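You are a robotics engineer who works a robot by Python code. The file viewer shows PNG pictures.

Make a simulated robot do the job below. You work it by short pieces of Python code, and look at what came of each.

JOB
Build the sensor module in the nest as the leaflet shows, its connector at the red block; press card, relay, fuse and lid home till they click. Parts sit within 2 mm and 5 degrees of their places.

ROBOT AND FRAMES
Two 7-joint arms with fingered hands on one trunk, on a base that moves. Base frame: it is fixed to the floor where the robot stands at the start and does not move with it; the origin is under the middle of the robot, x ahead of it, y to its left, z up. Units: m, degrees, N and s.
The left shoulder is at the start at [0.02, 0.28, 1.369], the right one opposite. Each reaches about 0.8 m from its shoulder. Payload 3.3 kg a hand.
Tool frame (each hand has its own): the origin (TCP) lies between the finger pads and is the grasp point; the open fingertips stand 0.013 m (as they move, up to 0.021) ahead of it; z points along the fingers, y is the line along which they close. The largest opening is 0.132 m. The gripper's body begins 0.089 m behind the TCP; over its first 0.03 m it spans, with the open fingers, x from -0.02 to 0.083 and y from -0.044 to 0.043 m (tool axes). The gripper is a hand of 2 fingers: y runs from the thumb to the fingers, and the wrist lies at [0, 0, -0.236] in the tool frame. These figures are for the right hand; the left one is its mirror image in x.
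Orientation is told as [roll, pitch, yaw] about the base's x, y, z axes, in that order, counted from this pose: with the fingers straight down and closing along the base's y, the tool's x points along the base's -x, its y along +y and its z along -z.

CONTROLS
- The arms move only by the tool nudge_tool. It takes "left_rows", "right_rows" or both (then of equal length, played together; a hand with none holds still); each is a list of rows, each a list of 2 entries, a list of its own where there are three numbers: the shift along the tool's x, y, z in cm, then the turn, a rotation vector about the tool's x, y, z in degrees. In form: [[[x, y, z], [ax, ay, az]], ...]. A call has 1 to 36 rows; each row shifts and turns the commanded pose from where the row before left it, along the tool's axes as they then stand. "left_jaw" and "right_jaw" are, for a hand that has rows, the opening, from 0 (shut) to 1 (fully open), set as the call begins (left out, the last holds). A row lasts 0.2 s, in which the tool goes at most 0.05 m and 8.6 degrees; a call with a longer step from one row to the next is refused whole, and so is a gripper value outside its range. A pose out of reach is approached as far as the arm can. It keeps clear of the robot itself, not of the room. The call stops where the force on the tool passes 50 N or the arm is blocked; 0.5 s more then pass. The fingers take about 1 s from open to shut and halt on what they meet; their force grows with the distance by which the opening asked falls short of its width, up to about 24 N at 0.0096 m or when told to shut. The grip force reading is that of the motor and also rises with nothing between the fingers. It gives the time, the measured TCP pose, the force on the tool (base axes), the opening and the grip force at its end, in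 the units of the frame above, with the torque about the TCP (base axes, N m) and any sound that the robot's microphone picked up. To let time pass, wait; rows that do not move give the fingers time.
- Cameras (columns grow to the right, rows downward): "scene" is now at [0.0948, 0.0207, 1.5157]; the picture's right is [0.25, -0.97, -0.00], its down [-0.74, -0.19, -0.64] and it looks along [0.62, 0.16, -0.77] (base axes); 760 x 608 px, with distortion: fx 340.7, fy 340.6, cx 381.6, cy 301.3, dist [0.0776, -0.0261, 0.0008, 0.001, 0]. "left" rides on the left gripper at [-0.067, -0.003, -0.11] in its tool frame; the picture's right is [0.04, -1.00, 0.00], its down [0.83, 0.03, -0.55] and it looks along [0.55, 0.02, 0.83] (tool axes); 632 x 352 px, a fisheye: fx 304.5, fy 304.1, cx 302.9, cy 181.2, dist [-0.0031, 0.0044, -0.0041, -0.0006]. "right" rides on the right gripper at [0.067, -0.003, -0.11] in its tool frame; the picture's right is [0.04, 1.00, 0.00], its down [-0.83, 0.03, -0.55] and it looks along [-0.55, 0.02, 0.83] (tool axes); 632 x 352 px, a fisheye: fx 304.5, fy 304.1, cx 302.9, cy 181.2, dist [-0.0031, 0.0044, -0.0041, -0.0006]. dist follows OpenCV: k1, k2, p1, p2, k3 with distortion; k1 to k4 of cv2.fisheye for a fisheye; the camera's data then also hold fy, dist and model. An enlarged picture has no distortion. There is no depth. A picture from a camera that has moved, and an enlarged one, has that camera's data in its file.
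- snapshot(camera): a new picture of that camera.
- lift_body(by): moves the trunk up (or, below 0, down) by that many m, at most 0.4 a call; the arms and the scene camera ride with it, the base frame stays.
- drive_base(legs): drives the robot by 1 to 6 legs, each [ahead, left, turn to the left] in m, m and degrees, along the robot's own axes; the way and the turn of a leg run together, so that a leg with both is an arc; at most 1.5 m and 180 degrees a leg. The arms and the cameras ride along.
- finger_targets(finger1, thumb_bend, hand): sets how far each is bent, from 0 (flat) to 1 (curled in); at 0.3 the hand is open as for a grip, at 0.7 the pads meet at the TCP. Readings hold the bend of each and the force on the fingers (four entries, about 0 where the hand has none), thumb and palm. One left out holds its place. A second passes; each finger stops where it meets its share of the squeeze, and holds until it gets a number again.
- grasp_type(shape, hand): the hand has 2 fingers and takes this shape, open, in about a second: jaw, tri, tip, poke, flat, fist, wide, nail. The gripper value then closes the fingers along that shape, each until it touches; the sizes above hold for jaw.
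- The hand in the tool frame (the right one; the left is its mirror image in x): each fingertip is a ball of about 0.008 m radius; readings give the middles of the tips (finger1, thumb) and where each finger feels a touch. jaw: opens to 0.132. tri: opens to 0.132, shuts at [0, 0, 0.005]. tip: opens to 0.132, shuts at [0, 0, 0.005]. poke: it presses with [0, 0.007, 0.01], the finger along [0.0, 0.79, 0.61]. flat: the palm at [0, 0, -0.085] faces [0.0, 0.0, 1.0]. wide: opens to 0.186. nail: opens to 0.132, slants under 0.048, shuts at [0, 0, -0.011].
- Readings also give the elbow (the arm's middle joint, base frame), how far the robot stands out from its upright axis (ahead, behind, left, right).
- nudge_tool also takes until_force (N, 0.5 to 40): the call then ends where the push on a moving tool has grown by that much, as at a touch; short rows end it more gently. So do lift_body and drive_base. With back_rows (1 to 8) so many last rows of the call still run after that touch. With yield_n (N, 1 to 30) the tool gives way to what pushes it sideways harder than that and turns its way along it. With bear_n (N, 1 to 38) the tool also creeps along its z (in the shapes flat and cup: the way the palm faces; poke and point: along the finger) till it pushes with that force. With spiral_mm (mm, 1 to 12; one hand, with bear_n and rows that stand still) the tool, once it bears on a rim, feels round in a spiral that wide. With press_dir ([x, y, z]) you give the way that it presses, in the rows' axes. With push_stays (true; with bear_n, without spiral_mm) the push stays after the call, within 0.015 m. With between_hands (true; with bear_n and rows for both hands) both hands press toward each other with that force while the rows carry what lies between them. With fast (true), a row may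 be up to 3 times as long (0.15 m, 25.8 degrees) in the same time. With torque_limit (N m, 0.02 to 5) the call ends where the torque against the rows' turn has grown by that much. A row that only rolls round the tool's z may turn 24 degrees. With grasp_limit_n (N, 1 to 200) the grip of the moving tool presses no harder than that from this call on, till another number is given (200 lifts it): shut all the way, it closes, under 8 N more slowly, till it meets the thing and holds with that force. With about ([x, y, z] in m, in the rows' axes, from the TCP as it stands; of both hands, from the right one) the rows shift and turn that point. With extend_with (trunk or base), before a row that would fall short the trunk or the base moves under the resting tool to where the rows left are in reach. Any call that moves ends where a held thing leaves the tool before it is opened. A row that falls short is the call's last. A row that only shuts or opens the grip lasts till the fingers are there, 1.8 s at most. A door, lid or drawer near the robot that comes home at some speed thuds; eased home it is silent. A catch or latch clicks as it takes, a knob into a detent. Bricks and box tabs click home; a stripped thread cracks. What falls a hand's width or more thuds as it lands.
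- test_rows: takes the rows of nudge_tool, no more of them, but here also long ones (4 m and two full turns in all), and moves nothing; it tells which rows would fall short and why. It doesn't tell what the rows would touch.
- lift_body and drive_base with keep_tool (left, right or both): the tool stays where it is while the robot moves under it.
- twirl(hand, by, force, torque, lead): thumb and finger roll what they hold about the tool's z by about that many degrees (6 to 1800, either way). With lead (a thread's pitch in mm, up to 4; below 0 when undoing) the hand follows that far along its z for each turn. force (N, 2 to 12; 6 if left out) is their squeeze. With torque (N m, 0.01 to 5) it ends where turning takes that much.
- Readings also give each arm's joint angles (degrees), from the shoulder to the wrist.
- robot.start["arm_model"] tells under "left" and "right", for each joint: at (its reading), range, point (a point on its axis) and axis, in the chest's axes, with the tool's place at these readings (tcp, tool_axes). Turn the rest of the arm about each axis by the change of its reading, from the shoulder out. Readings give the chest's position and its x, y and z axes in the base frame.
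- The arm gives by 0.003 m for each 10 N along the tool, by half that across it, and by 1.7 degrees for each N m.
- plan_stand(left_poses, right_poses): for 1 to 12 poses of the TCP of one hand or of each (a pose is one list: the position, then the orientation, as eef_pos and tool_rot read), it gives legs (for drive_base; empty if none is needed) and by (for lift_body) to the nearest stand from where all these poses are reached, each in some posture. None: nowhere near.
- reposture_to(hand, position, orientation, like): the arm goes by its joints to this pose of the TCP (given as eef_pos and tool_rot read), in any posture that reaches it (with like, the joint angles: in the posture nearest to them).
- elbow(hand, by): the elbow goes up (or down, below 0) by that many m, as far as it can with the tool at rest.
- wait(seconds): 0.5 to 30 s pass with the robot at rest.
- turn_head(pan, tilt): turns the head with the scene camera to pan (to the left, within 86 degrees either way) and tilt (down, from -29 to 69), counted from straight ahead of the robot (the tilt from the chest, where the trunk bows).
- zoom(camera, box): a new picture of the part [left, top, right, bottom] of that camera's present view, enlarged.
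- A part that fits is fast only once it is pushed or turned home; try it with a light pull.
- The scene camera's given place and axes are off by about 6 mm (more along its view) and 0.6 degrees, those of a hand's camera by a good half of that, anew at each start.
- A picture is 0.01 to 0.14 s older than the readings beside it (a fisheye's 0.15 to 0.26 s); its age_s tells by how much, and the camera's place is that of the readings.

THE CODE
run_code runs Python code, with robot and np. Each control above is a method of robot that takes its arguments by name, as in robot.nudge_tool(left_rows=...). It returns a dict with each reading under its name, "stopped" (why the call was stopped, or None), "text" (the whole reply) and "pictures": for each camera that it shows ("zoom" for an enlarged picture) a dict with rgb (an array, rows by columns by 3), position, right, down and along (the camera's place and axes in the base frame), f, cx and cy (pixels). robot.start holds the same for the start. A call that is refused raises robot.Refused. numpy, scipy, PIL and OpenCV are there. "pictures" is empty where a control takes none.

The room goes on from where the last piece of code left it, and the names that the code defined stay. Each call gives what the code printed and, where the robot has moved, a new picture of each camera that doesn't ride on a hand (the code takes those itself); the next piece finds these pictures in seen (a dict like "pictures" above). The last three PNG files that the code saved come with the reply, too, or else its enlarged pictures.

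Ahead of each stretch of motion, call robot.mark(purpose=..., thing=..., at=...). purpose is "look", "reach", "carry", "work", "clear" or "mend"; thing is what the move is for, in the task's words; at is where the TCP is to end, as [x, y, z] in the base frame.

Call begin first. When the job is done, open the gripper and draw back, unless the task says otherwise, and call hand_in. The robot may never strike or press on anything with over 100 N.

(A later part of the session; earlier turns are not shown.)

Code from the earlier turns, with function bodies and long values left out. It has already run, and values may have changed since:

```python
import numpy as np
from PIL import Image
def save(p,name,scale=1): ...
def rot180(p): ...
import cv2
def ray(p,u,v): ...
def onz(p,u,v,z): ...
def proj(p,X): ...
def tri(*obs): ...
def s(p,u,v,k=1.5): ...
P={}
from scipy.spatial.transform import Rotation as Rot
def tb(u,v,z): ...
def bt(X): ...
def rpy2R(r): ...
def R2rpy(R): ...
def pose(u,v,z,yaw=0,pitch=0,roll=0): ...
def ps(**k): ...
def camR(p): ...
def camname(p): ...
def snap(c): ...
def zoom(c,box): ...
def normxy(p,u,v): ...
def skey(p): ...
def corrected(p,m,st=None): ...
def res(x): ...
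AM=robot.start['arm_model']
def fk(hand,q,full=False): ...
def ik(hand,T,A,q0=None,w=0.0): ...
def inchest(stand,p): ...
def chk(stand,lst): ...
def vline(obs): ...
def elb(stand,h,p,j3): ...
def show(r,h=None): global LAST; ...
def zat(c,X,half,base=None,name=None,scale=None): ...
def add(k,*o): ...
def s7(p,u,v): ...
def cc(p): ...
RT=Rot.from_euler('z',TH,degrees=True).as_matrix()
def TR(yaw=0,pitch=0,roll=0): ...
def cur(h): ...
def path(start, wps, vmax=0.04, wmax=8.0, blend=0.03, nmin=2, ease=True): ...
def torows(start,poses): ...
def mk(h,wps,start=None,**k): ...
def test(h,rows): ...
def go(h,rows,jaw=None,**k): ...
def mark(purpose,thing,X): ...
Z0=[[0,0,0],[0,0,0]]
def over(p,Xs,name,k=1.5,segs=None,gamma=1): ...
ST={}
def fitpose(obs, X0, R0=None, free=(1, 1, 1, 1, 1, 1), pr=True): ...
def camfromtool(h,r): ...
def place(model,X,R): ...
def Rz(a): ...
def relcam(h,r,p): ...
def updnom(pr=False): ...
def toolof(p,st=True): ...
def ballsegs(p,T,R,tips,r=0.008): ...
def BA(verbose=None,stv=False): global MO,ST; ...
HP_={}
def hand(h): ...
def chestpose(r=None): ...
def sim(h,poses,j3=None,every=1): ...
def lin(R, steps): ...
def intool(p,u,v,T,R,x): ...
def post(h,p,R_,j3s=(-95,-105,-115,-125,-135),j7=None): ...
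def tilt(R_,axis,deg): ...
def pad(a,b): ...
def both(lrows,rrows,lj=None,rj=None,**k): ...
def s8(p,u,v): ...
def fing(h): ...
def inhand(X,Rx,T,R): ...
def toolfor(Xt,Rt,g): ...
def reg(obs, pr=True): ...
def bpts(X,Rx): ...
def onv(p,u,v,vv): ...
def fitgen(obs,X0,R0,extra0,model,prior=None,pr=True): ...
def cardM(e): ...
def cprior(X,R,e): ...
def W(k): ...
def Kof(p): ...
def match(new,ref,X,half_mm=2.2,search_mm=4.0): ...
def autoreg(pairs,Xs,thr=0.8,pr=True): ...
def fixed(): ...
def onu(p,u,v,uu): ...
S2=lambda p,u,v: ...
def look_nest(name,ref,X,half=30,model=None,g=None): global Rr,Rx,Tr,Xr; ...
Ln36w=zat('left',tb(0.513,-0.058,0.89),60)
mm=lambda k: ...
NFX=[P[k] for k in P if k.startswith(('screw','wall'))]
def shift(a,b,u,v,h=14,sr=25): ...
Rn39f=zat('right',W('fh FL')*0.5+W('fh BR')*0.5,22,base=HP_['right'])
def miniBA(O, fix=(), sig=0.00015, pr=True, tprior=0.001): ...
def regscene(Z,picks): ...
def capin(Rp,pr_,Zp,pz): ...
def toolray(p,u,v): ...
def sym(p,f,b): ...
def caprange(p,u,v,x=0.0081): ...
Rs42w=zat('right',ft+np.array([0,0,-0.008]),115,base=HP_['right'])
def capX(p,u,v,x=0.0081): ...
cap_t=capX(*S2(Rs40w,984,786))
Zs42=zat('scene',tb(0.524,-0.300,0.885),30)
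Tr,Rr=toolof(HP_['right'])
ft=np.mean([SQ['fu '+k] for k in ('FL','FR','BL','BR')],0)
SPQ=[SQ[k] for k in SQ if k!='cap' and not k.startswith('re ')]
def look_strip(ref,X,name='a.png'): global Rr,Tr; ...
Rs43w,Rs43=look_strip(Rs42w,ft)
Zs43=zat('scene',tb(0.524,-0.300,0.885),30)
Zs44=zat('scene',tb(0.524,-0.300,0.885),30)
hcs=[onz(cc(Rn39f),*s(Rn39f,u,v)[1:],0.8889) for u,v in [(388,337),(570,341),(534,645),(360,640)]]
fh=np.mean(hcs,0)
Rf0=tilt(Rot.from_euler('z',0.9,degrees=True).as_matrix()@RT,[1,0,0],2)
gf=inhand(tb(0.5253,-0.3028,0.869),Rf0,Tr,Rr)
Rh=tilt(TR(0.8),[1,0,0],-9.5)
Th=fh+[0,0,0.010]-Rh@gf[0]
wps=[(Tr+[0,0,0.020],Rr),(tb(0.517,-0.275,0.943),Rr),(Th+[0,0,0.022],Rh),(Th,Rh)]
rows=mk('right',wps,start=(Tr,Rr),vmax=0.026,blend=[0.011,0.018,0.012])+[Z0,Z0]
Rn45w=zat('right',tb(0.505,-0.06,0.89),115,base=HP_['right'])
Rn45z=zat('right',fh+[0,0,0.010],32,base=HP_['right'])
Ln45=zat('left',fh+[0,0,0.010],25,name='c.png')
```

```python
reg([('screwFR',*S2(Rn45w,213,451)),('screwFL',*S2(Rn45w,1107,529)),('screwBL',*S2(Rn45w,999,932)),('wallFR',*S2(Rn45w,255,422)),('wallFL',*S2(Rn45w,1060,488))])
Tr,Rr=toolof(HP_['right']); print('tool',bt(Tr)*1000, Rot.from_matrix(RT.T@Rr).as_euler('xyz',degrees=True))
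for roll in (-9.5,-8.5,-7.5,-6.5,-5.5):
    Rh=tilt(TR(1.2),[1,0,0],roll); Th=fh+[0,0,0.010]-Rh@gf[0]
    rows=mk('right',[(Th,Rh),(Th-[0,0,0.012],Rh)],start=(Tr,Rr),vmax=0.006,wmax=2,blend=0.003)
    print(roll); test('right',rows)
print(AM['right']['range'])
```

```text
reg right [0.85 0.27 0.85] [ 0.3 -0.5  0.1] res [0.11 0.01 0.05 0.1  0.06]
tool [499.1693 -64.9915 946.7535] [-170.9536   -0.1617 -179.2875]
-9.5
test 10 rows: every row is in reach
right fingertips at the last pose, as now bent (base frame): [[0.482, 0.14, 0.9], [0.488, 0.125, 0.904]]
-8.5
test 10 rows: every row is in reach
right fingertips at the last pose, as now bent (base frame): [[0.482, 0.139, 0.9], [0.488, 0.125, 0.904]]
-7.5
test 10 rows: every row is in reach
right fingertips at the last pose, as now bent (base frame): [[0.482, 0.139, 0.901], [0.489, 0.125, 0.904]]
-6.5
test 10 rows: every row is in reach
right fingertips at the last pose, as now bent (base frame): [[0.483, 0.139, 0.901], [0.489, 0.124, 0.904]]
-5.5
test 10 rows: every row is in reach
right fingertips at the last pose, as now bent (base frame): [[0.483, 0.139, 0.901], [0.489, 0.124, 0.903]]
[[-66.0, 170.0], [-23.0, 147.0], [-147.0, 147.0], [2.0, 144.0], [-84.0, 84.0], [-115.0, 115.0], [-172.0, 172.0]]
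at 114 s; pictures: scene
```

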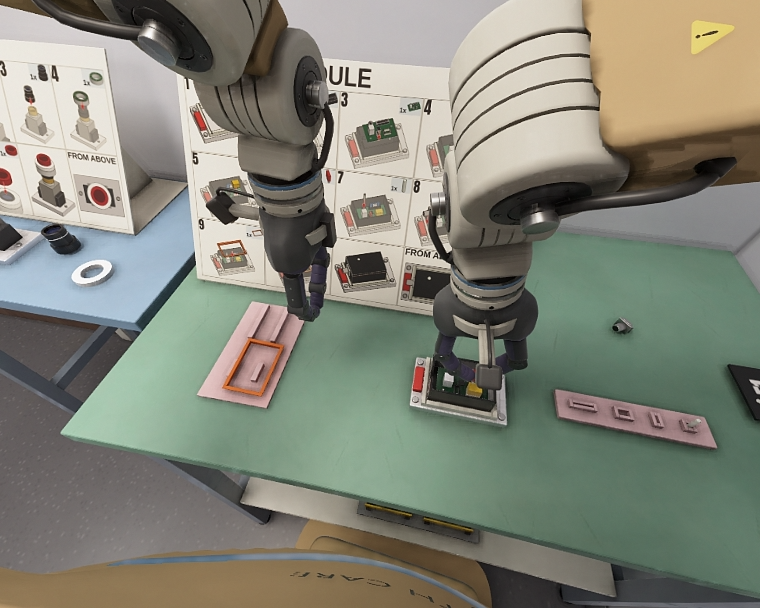

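```python
Xf=Tr+Rr@gf[0]; Rf=Rr@gf[1]
FUSE=[[[-5.5,-2,18],[-5.5,2,18],[5.5,2,18],[5.5,-2,18],[-5.5,-2,18],[-5.5,-2,6],[-5.5,2,6],[5.5,2,6],[5.5,2,18]],[[-5.5,2,6],[-5.5,2,18]],[[-4.2,-1.2,6],[-4.2,-1.2,0],[-4.2,1.2,0],[4.2,1.2,0],[4.2,1.2,6]],[[-4.2,1.2,0],[-4.2,1.2,6]]]
Rn45f=zat('right',Xf+[0,0,0.010],20,base=HP_['right']); over(Rn45f,[],'a.png',gamma=0.7,segs=place(FUSE,Xf,Rf))
Ln45w=zat('left',tb(0.513,-0.058,0.89),60); autoreg((Ln45w,Ln36w),NFX)
Ln45f=zat('left',Xf+[0,0,0.005],20); over(Ln45f,[],'b.png',gamma=0.7,segs=place(FUSE,Xf,Rf))
Zn45f=zat('scene',Xf+[0,0,0.005],20); over(Zn45f,[],'c.png',gamma=0.7,segs=place(FUSE,Xf,Rf))
```

```text
autoreg left 5 pts rms 0.05 [-0.17 -0.27 -0.35] [ 0.2  0.  -0.1]
at 114 s; pictures: a.png, b.png, c.png
```

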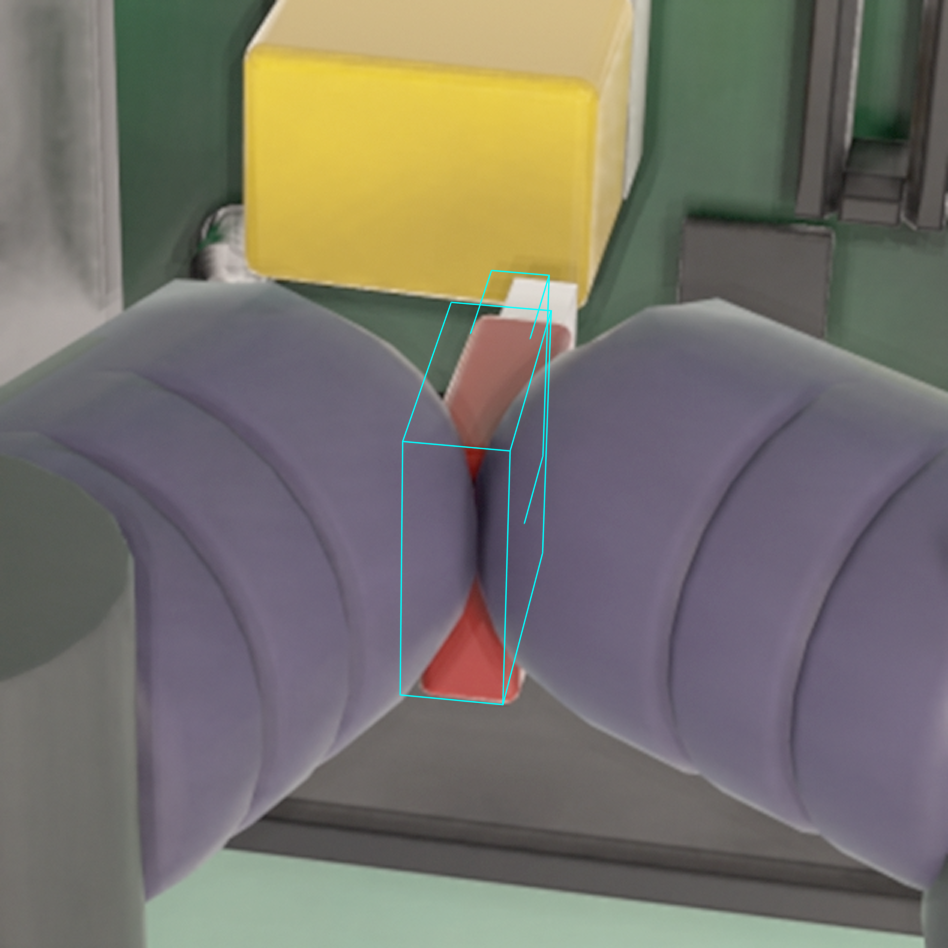

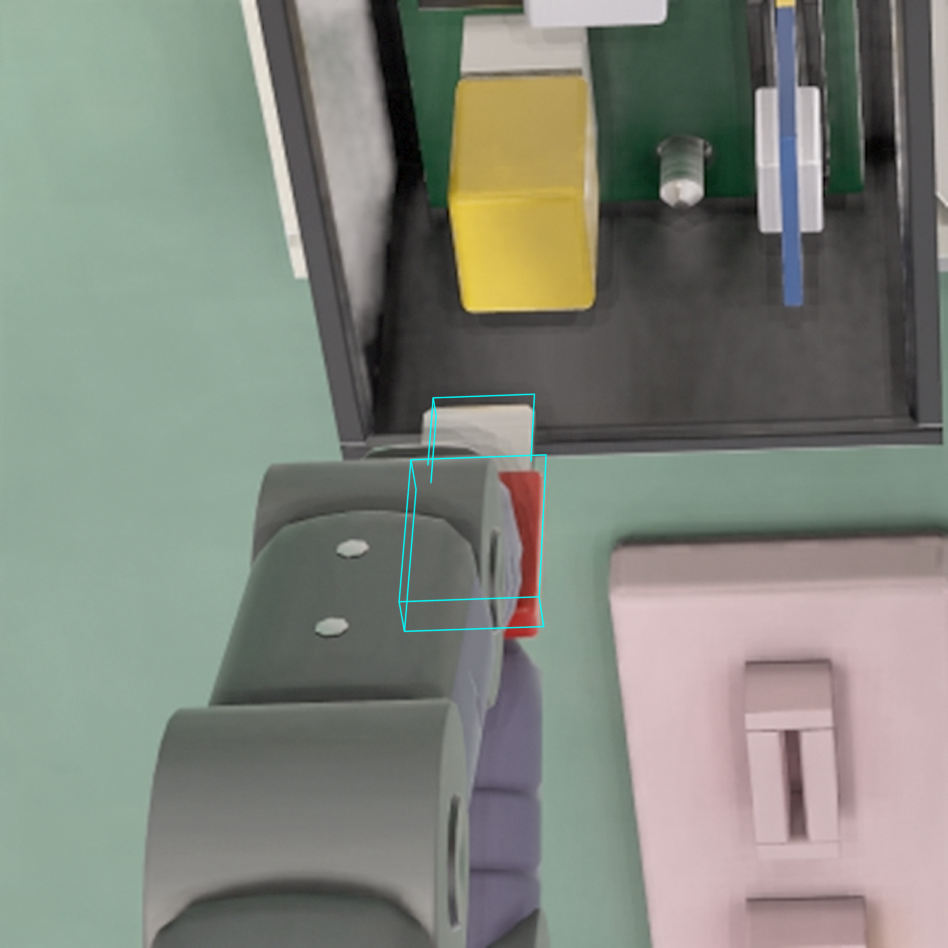

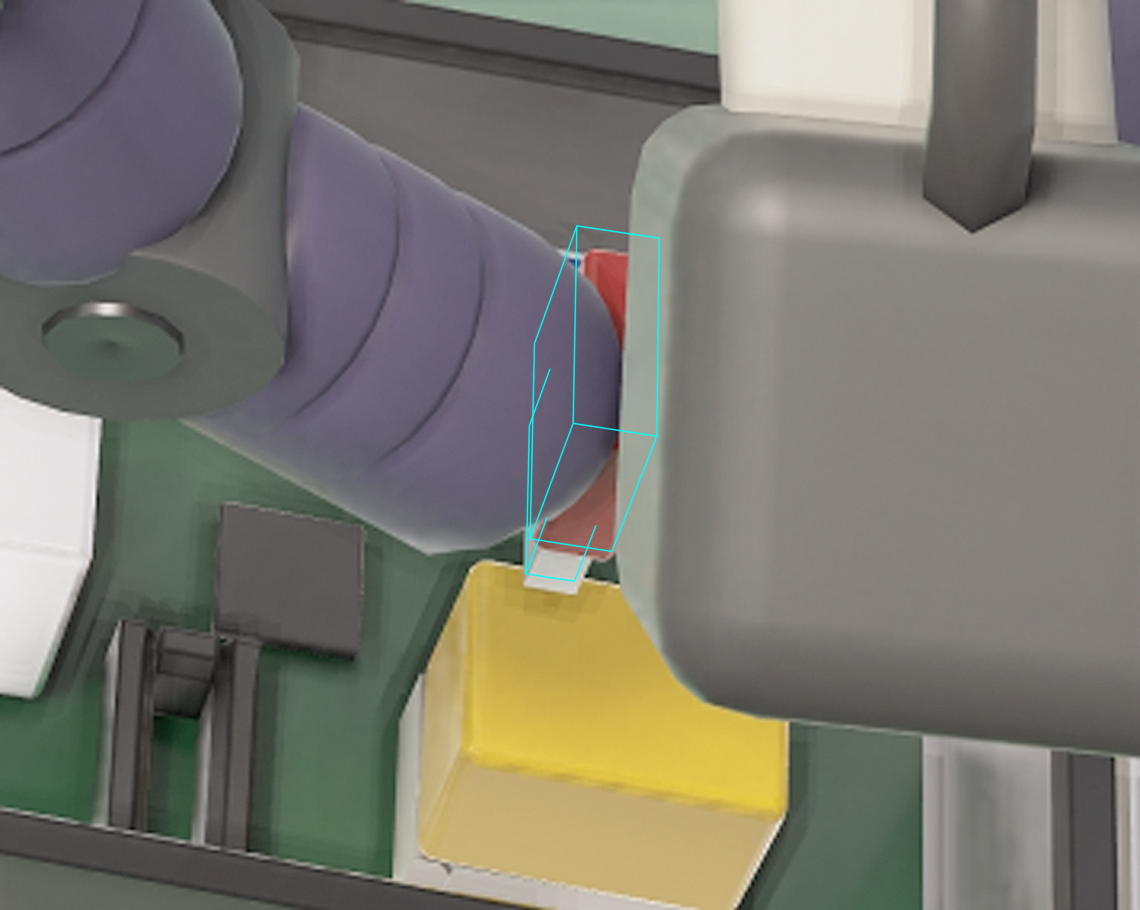

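```python
bw,bt_=4.45,1.33
obs=[((-bw,-bt_,0),*s(Rn45f,513,279)),((-bw,bt_,0),*s(Rn45f,577,283)),((-5.4,-1.95,6),*s(Rn45f,478,315)),((-5.4,1.95,6),*s(Rn45f,575,322)),((5.4,-1.95,18),*s(Rn45f,419,697)),((5.4,1.95,18),*s(Rn45f,521,704)),
((-bw,bt_,0),*s(Ln45f,424,409)),((bw,bt_,0),*s(Ln45f,533,405)),((5.4,1.95,6),*s(Ln45f,543,471)),((5.4,-1.95,18),*s(Ln45f,538,637))]
Xf,Rf=fitpose(obs,Xf,Rf)
gf=inhand(Xf,Rf,Tr,Rr); print(gf[0]*1000, 'top in tool',(gf[0]+gf[1]@[0,0,0.018])*1000)
FUSE=[[[-5.4,-1.95,18],[-5.4,1.95,18],[5.4,1.95,18],[5.4,-1.95,18],[-5.4,-1.95,18],[-5.4,-1.95,6],[-5.4,1.95,6],[5.4,1.95,6],[5.4,1.95,18]],[[-5.4,1.95,6],[-5.4,1.95,18]],[[-bw,-bt_,6],[-bw,-bt_,0],[-bw,bt_,0],[bw,bt_,0],[bw,bt_,6]],[[-bw,bt_,0],[-bw,bt_,6]]]
over(Rn45f,[],'a.png',gamma=0.7,segs=place(FUSE,Xf,Rf)); over(Ln45f,[],'b.png',gamma=0.7,segs=place(FUSE,Xf,Rf))
# holder, relay, block as they are now
for n,(u,v) in dict(FR=(415,233),FL=(571,246),BL=(541,509),BR=(393,494),chFR=(447,235),chFL=(542,243),chBL=(516,490),chBR=(424,480)).items(): print('holder',n,np.round(bt(onz(cc(Rn45z),*s(Rn45z,u,v)[1:],0.8889))*1000,2))
def tri2(a,b): X,e=tri((cc(a[0]),a[1],a[2]),(cc(b[0]),b[1],b[2])); return np.round(bt(X)*1000,2),e
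print('relay FL',tri2(s(Rn45f,599,83),s(Ln45f,449,199)),'relay BL',tri2(s(Rn45f,585,306),s(Ln45f,589,195)),'relay FR',tri2(s(Rn45f,245,48),s(Ln45f,461,313)))
print('blk FR',tri2(s(Rn45z,598,562),s(Ln45,520,430)),'blk FL',tri2(s(Rn45z,850,582),s(Ln45,505,340)))
print('holder FR',tri2(s(Rn45z,415,233),s(Ln45,408,412)),'holder FL',tri2(s(Rn45z,571,246),s(Ln45,401,357)))
```

```text
pose tab [502.  -65.9 924.5] rpy [-2.45 -1.18 -0.96] res [0.19 0.11 0.09 0.11 0.27 0.49 0.38 0.06 0.41 0.48]
[-2.873   2.585  22.0838] top in tool [-2.4744  0.5278  4.2061]
holder FR [495.57 -58.17 888.9 ]
holder FL [495.4  -50.59 888.9 ]
holder BL [509.23 -50.52 888.9 ]
holder BR [509.32 -58.05 888.9 ]
holder chFR [495.5  -56.61 888.9 ]
holder chFL [495.41 -52.   888.9 ]
holder chBL [508.35 -51.88 888.9 ]
holder chBR [508.37 -56.55 888.9 ]
relay FL (array([497.74, -66.74, 903.57]), [0.3, 0.3]) relay BL (array([509.64, -67.01, 903.07]), [0.7, 0.7]) relay FR (array([497.61, -83.15, 903.87]), [0.1, 0.1])
blk FR (array([506.32, -47.38, 900.96]), [0.1, 0.1]) blk FL (array([505.9 , -35.65, 900.97]), [0.1, 0.1])
holder FR (array([495.09, -58.11, 890.54]), [0.1, 0.1]) holder FL (array([495.05, -50.64, 890.44]), [0.2, 0.2])
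at 114 s; pictures: a.png, b.png
```

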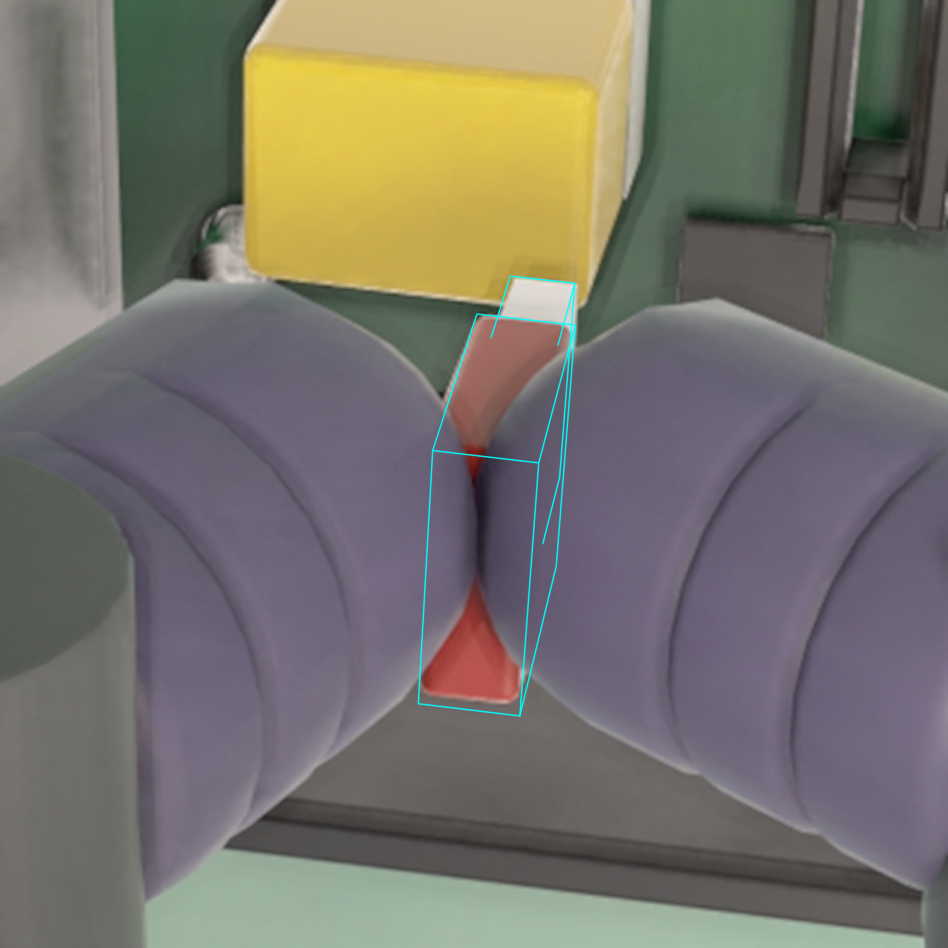

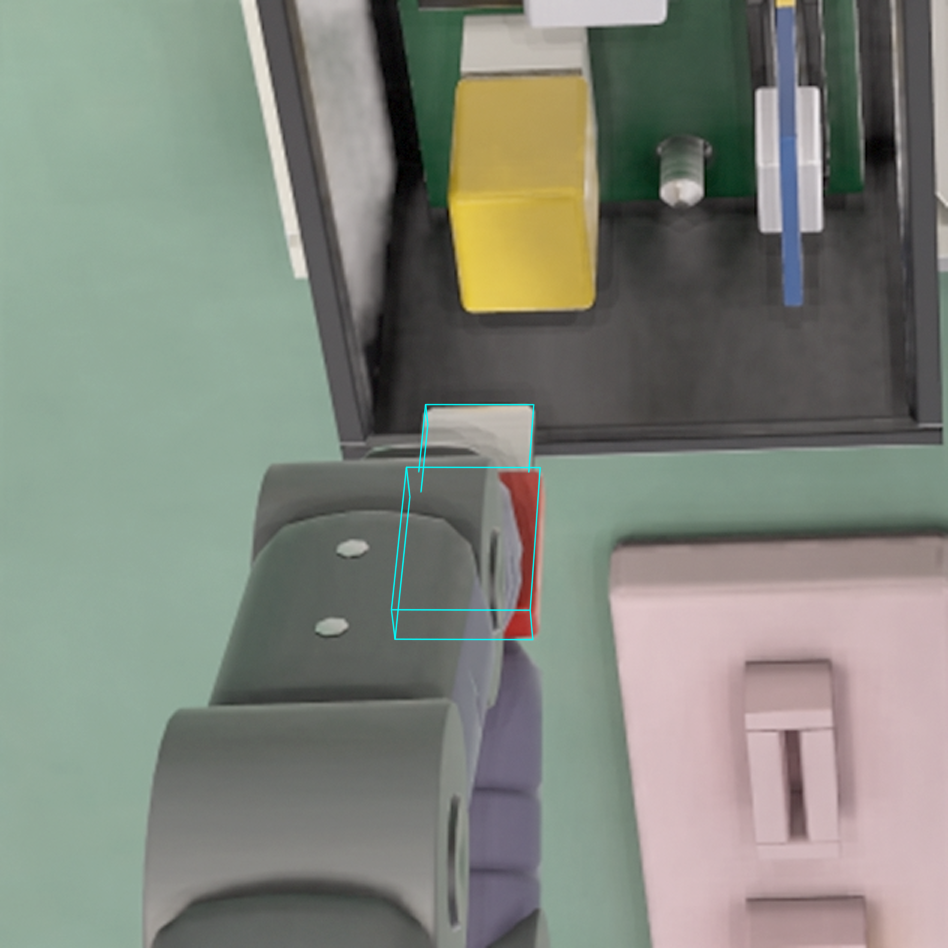

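```python
fh=tb(0.50245,-0.0543,0.8889)
# slide the fitted pose along the right camera's ray so that the blade tip lies 23.4 mm down the tool
o=cc(Rn45f)['position']; d=Xf-o; d/=np.linalg.norm(d); Xf2=Xf+d*(0.0234-(Rr.T@(Xf-Tr))[2])/(Rr.T@d)[2]
Rf2=Rot.from_euler('xyz',[-2.5,0,0.3],degrees=True).as_matrix(); Rf2=RT@Rf2
gf=inhand(Xf2,Rf2,Tr,Rr); print(gf[0]*1000)
Rh=tilt(TR(1.2),[1,0,0],-9.5); Th=fh+[0,0,0.0045]-Rh@gf[0]; print(bt(Th)*1000)
rows=mk('right',[(Th+[0,0,0.008],Rh),(Th,Rh)],start=(Tr,Rr),vmax=0.008,wmax=2,blend=0.005)+[Z0,Z0]
t=robot.test_rows(right_rows=rows)['text']; print(t[:200])
if t.startswith('every'):
    r=go('right',rows); fing('right')
    hand('right')
    Rn46w=zat('right',tb(0.505,-0.06,0.89),115,base=HP_['right'])
    autoreg((Rn46w,Rn45w),NFX+[P['n FL'],P['n FR'],P['n pin1']]); Tr,Rr=toolof(HP_['right']); print('tool',bt(Tr)*1000, Rot.from_matrix(RT.T@Rr).as_euler('xyz',degrees=True))
    Xf=Tr+Rr@gf[0]; Rf=Rr@gf[1]; print('blade',bt(Xf)*1000)
    Rn46f=zat('right',fh+[0,0,0.006],20,base=HP_['right']); over(Rn46f,[],'a.png',gamma=0.6,segs=place(FUSE,Xf,Rf))
    Ln46f=zat('left',fh+[0,0,0.006],20); over(Ln46f,[],'b.png',gamma=0.6)
    Zn46f=zat('scene',fh+[0,0,0.006],20); over(Zn46f,[],'c.png',gamma=0.6)
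```

```text
[-3.5426  2.5984 23.4   ]
[498.9626 -53.0733 916.9201]
every row is in reach
right fingertips at the last pose, as now bent (base frame): [[0.482, 0.139, 0.907], [0.488, 0.124, 0.91]]
t 115.8 stopped: None
  right tab [ 0.499  -0.0539  0.9147] rot [-9.7   0.1   1.25] F [-0.3, 0.7, -0.2] M [0.0, -0.01, 0.03] w 0.0 gf 3.9
    q [115.8, -15.1, -105.6, 88.3, -79.1, 24.8, 96.0] elbow [ 0.4483 -0.1979  1.2669] tips [[0.0001, 0.0082, 0.006], [-0.0001, -0.0078, 0.0048]]
   ["right joints allow a turn about the tool's z of: [70.0, -10.0]", 'stops so far: 1']
   chest [ 0.1894 -0.0044  1.1642]
   fingers [4.1, 0.0, 0.1, 0.0, 3.8, 0.0] touch [[0.0003, 0.0026, 0.0074], [-0.0002, -0.001, 0.0068]] meanF [-0.17, -0.56, 0.19]
autoreg right 4 pts rms 0.203 [-0.38 -2.06 -0.09] [-0.4  0.2 -1.4]
tool [500.0377 -53.4543 914.9059] [-170.2462   -0.0761 -178.8943]
blade [503.5755 -54.7897 891.3992]
at 116 s; pictures: scene, a.png, b.png, c.png
```

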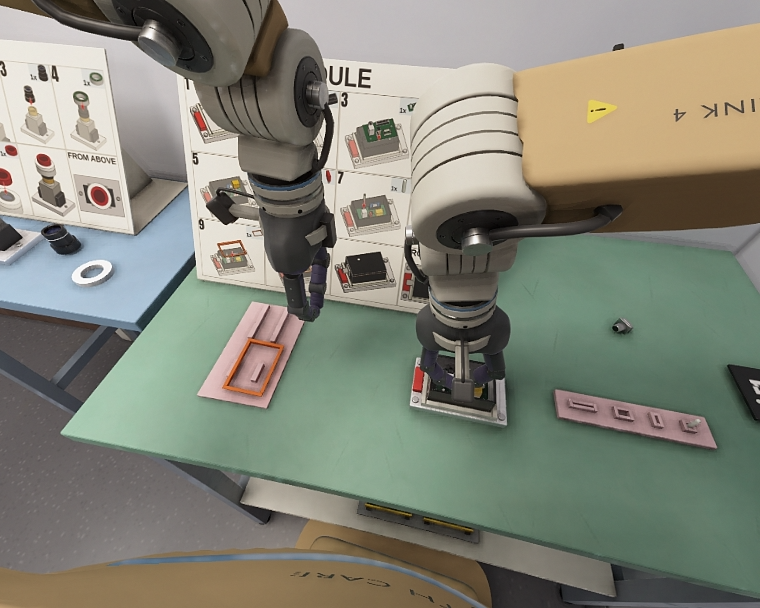

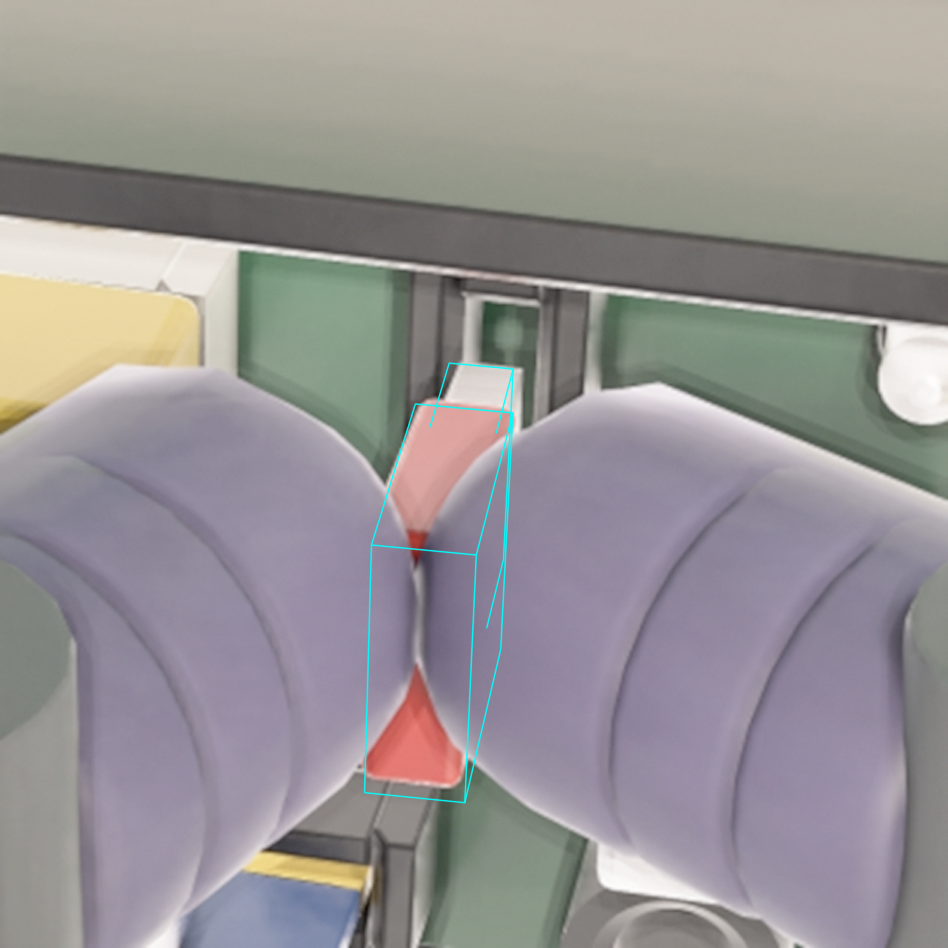

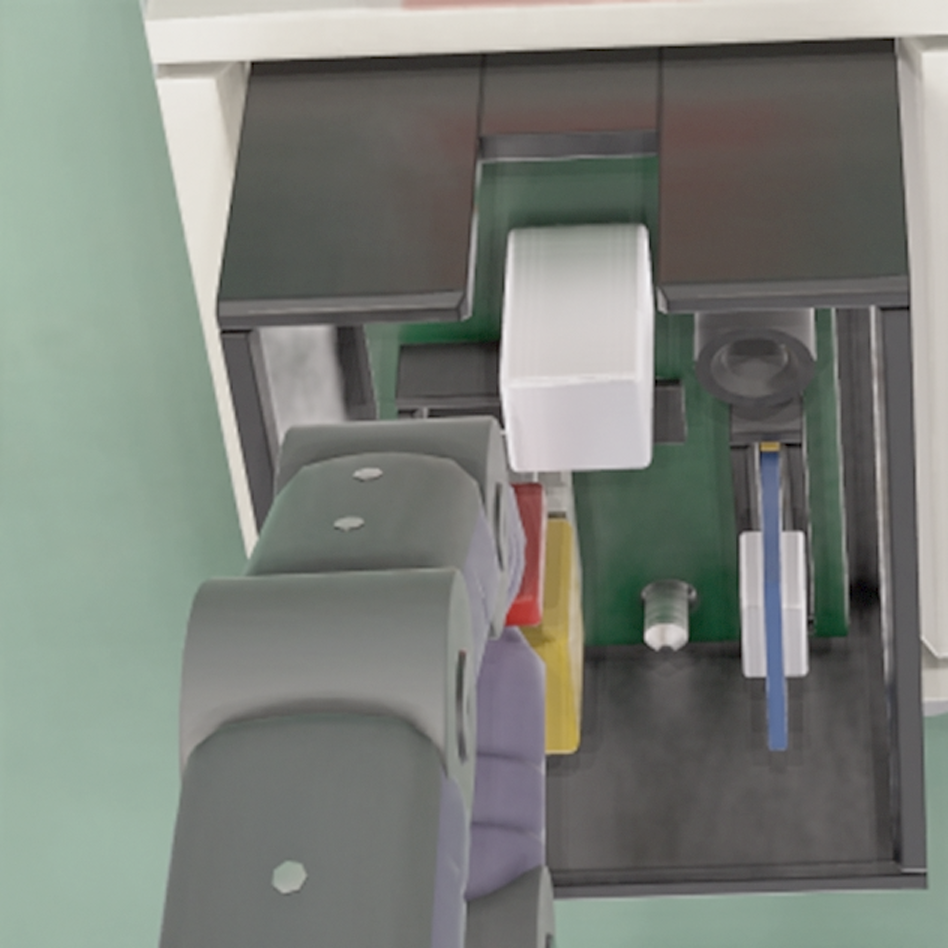

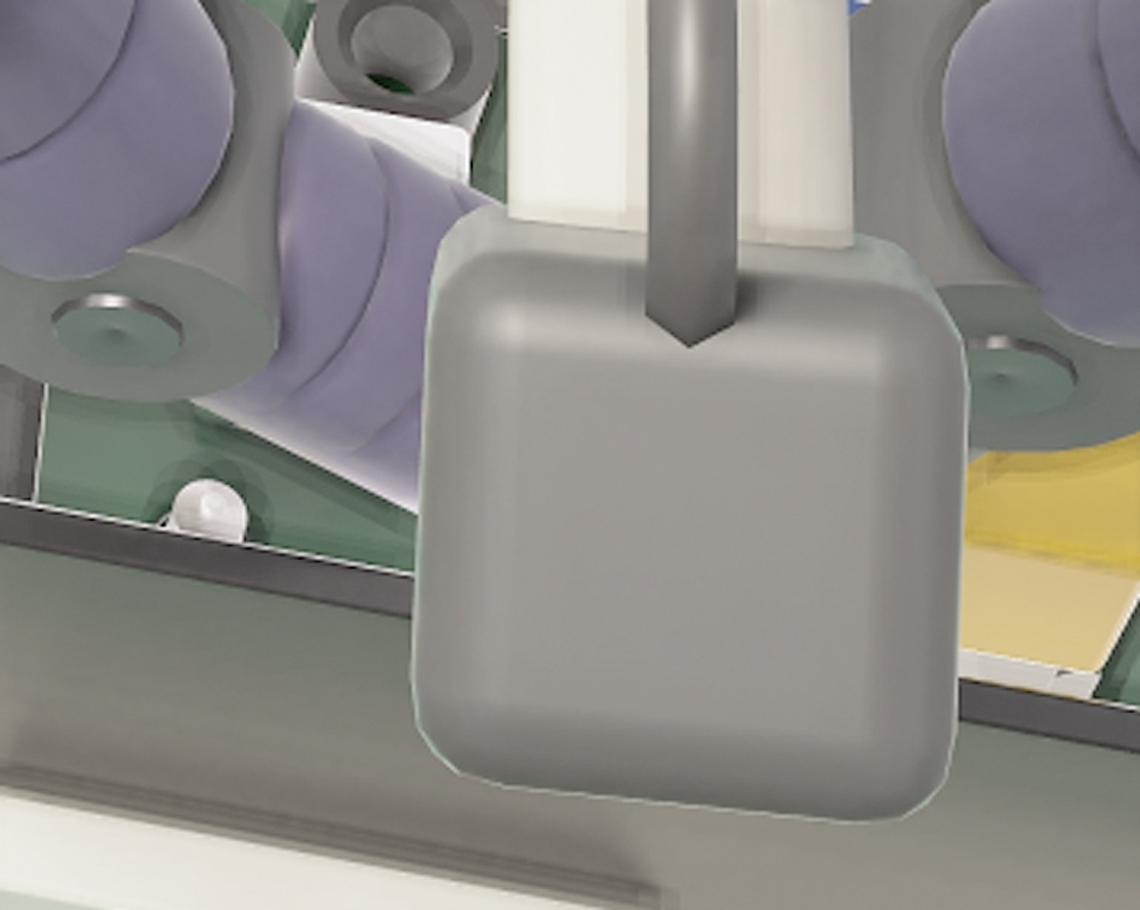

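```python
over(Rn46w,NFX+[P['n pin1']],'a.png',k=2,gamma=0.8)
over(Rn45z,[],'b.png',k=2,gamma=0.6)
q=zat('right',fh+RT@np.array([-0.004,0,0]),8,base=HP_['right']); print(q['f'],Rn46f['f'])
im=(255*(Rn46f['rgb']/255.)**0.55).astype(np.uint8)[150:330,240:420]
Image.fromarray(cv2.resize(im,None,fx=6,fy=6,interpolation=cv2.INTER_CUBIC)).save('c.png')
```

```text
2357.6 2357.6
at 116 s; pictures: a.png, b.png, c.png
```

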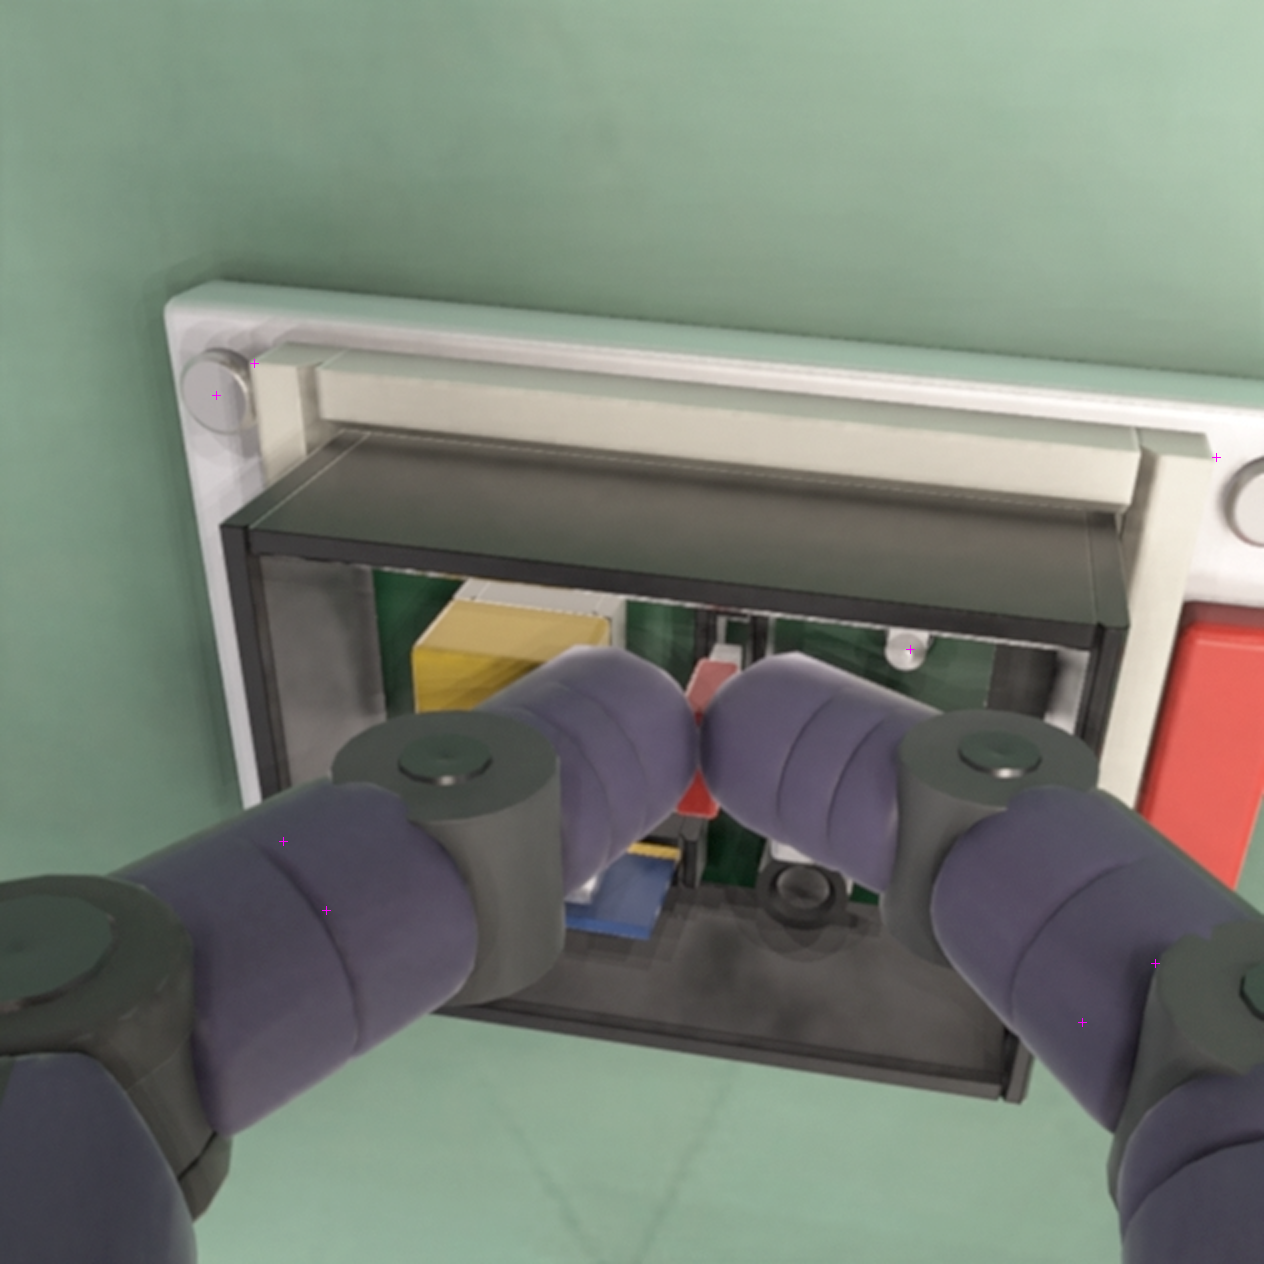

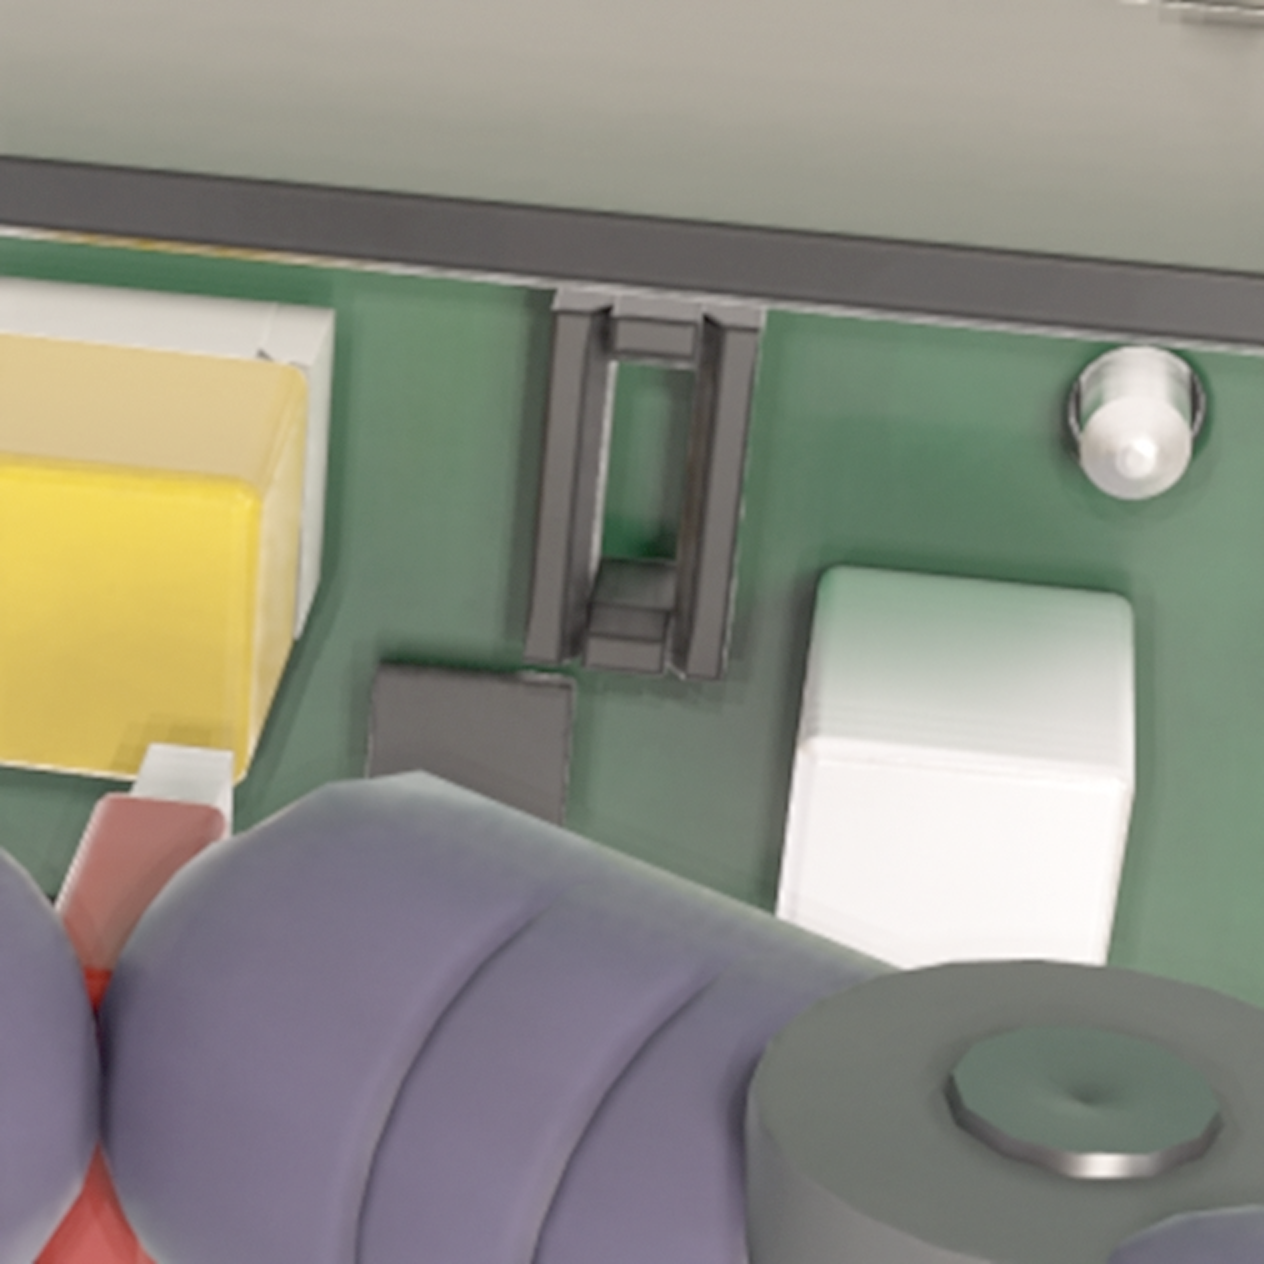

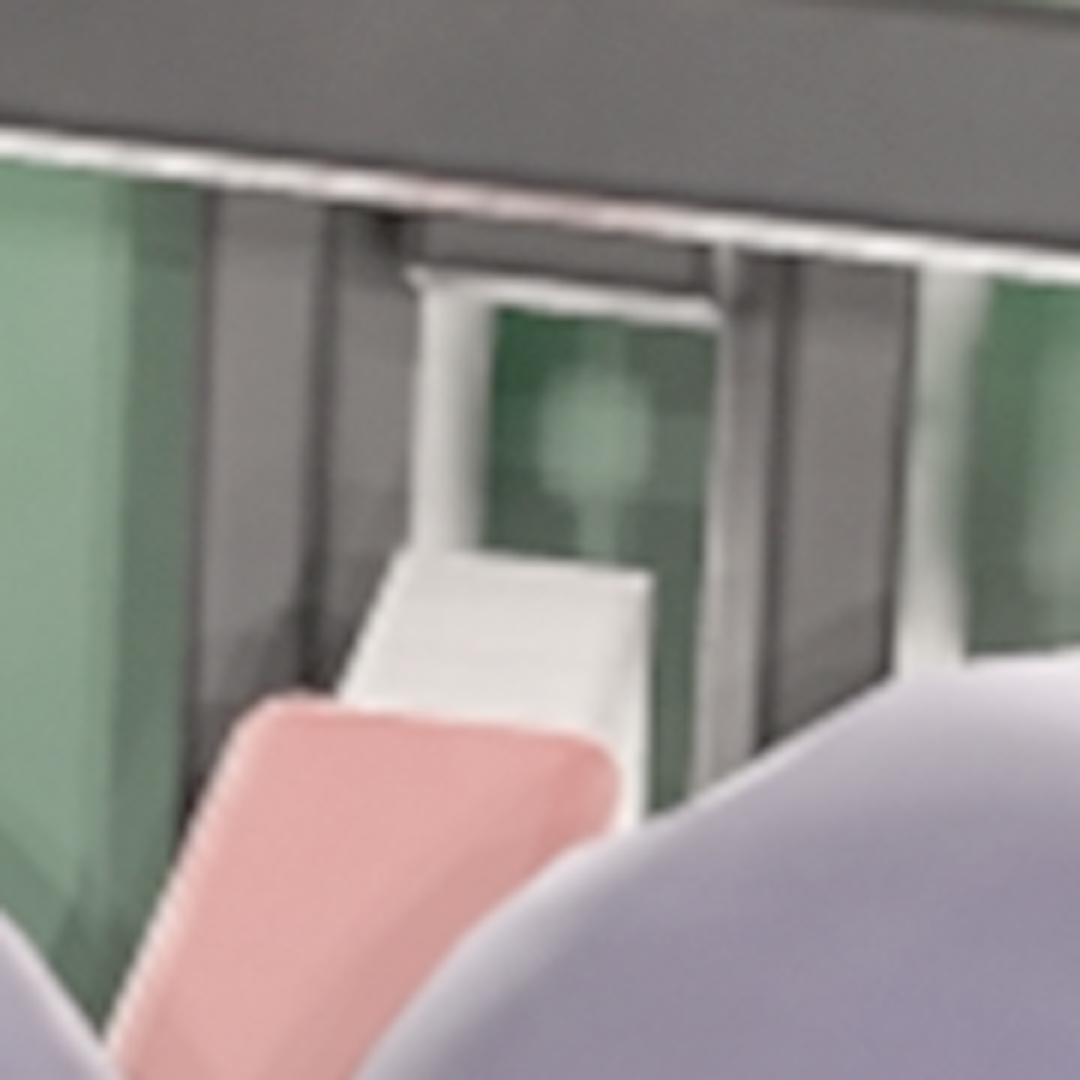

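```python
c6=lambda u,v:(Rn46f,240+(u+.5)/6-.5,150+(v+.5)/6-.5)
zt=0.8889; zc=zt-0.0009
TH_={k:onz(cc(Rn45z),*S2(Rn45z,u,v)[1:],zc) for k,(u,v) in dict(FR=(610,357),FL=(697,365),BR=(592,604),BL=(675,611)).items()}
for k in TH_: print('throat',k,np.round(bt(TH_[k])*1000,2))
sockFLb=onz(cc(Rn45z),*S2(Rn45z,334,310)[1:],0.8829); pin1=onz(cc(Rn45z),*S2(Rn45z,1134,456)[1:],0.8885)
print(bt(sockFLb)*1000,bt(pin1)*1000)
reg([('screwFR',*S2(Rn46w,214,393)),('wallFR',*S2(Rn46w,254,362)),('wallFL',*S2(Rn46w,1212,460)),(TH_['FR'],*c6(422,272)),(TH_['FL'],*c6(722,302)),(sockFLb,*s(Rn46f,239,251)),(pin1,*s(Rn46f,927,384))])
Tr,Rr=toolof(HP_['right']); print('tool',bt(Tr)*1000, Rot.from_matrix(RT.T@Rr).as_euler('xyz',degrees=True))
ST[skey(Ln46f)]=ST[skey(Ln45w)]
print('left: holder FL',onv(*s(Ln46f,396,398),-0.0505),'relay BR',onv(*s(Ln46f,581,753),-0.0832),'blk FL',onv(*s(Ln46f,500,381),-0.0356),'blk BL',onv(*s(Ln46f,641,376),-0.0356))
print('fuse body back',onv(*s(Ln46f,543,485),-0.0522),onv(*s(Ln46f,539,600),-0.0515),'blade back',onv(*s(Ln46f,537,476),-0.053))
print('from right: blk FL/BL',bt(onz(cc(Rn45z),*S2(Rn45z,1133,775)[1:],0.8999))*1000,'relay BL',bt(onz(cc(Rn45f),*s(Rn45f,585,306)[1:],0.902))*1000)
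for uu in (0.498,0.4985,0.499): print(uu,onu(*c6(402,547),uu),onu(*c6(655,572),uu))
```

```text
throat FR [497.42 -56.   888.  ]
throat FL [497.38 -52.79 888.  ]
throat BR [507.18 -55.74 888.  ]
throat BL [507.09 -52.59 888.  ]
[498.6268 -66.8905 882.9   ] [498.8731 -36.616  888.5   ]
reg right [-0.57 -1.94 -0.01] [-0.6  0.1  0.4] res [0.25 0.17 0.17 0.01 0.06 0.48 0.28]
tool [499.8778 -53.2359 914.9852] [-170.2338   -0.0752 -178.7941]
left: holder FL [495.15 -50.5  890.56] relay BR [509.8  -83.2  903.89] blk FL [505.93 -35.6  900.99] blk BL [517.66 -35.6  900.91]
fuse body back [508.3  -52.2  898.77] [508.46 -51.5  910.61] blade back [507.66 -53.   897.22]
from right: blk FL/BL [506.2024 -35.5454 899.9   ] relay BL [509.406  -66.8311 902.    ]
0.498 [498.   -55.21 893.35] [498.   -52.62 893.18]
0.4985 [498.5  -55.37 892.32] [498.5  -52.77 892.14]
0.499 [499.   -55.53 891.28] [499.   -52.91 891.1 ]
at 116 s; pictures: none, as the robot has not moved
```

```python
Xf=tb(0.50335,-0.0542,0.8914); gf=inhand(Xf,Rr@gf[1],Tr,Rr); print(gf[0]*1000)
for uv in [(115,366),(215,369)]:
    o,d=toolray(*s(Rn46f,*uv))
    print([np.round(bt(Tr+Rr@(o+d*(x-o[0])/d[0]))*1000,1) for x in (0.003,0.0044,0.006)])
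r=go('right',lin(Rr,[[-0.7,0,-0.6],[-0.4,0,-0.6],[0,0,-0.4]])+[Z0,Z0,Z0]); fing('right')
REF=[TH_['FR'],TH_['FL'],sockFLb,pin1,P['screwFR'],P['wallFR'],P['wallFL']]
def look_f(refs):
    global Tr,Rr,Xf,Rf
    hand('right')
    w=zat('right',tb(0.505,-0.06,0.89),115,base=HP_['right']); f=zat('right',fh+[0,0,0.006],20,base=HP_['right'])
    autoreg([(w,refs[0]),(f,refs[1])],REF+[P['n FR'],P['n FL'],P['n BL'],W('ring')]); Tr,Rr=toolof(HP_['right']); print('tool',bt(Tr)*1000, Rot.from_matrix(RT.T@Rr).as_euler('xyz',degrees=True))
    Xf=Tr+Rr@gf[0]; Rf=Rr@gf[1]; print('blade',bt(Xf)*1000)
    over(f,REF,'a.png',gamma=0.6,segs=place(FUSE,Xf,Rf))
    L=zat('left',fh+[0,0,0.006],20); over(L,[],'b.png',gamma=0.6)
    im=(255*(f['rgb']/255.)**0.55).astype(np.uint8)[150:330,240:420]
    Image.fromarray(cv2.resize(im,None,fx=6,fy=6,interpolation=cv2.INTER_CUBIC)).save('c.png')
    return w,f,L
Rn47w,Rn47f,Ln47f=look_f((Rn46w,Rn46f))
```

```text
[-3.4821  2.978  23.4148]
[array([497.2, -68. , 899.5]), array([495.8, -67.2, 902.3]), array([494.1, -66.4, 905.5])]
[array([497.1, -64.1, 898.8]), array([495.7, -63.5, 901.6]), array([494.1, -62.7, 904.8])]
t 117.1 stopped: None
  right tab [ 0.4981 -0.0536  0.9126] rot [-9.7   0.1   1.25] F [0.8, 0.5, 0.1] M [0.02, -0.01, -0.01] w 0.0 gf 4.0
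    q [115.5, -15.0, -105.6, 88.7, -79.0, 24.5, 96.3] elbow [ 0.4465 -0.197   1.2677] tips [[0.0001, 0.0082, 0.006], [-0.0001, -0.0078, 0.0048]]
   ["right joints allow a turn about the tool's z of: [70.0, -10.0]", 'stops so far: 1']
   chest [ 0.1894 -0.0044  1.1642]
   fingers [4.2, 0.0, 0.0, 0.0, 4.0, 0.0] touch [[0.0009, 0.003, 0.007], [0.0003, -0.001, 0.0067]] meanF [-0.15, -0.24, 0.02]
autoreg right 10 pts rms 0.134 [ 1.02 -0.55  0.15] [-0.1 -0.3  0.6]
tool [499.0921 -52.9762 913.5396] [-170.2463   -0.0748 -178.8261]
blade [502.5638 -53.9371 889.9542]
at 117 s; pictures: scene, a.png, b.png, c.png
```

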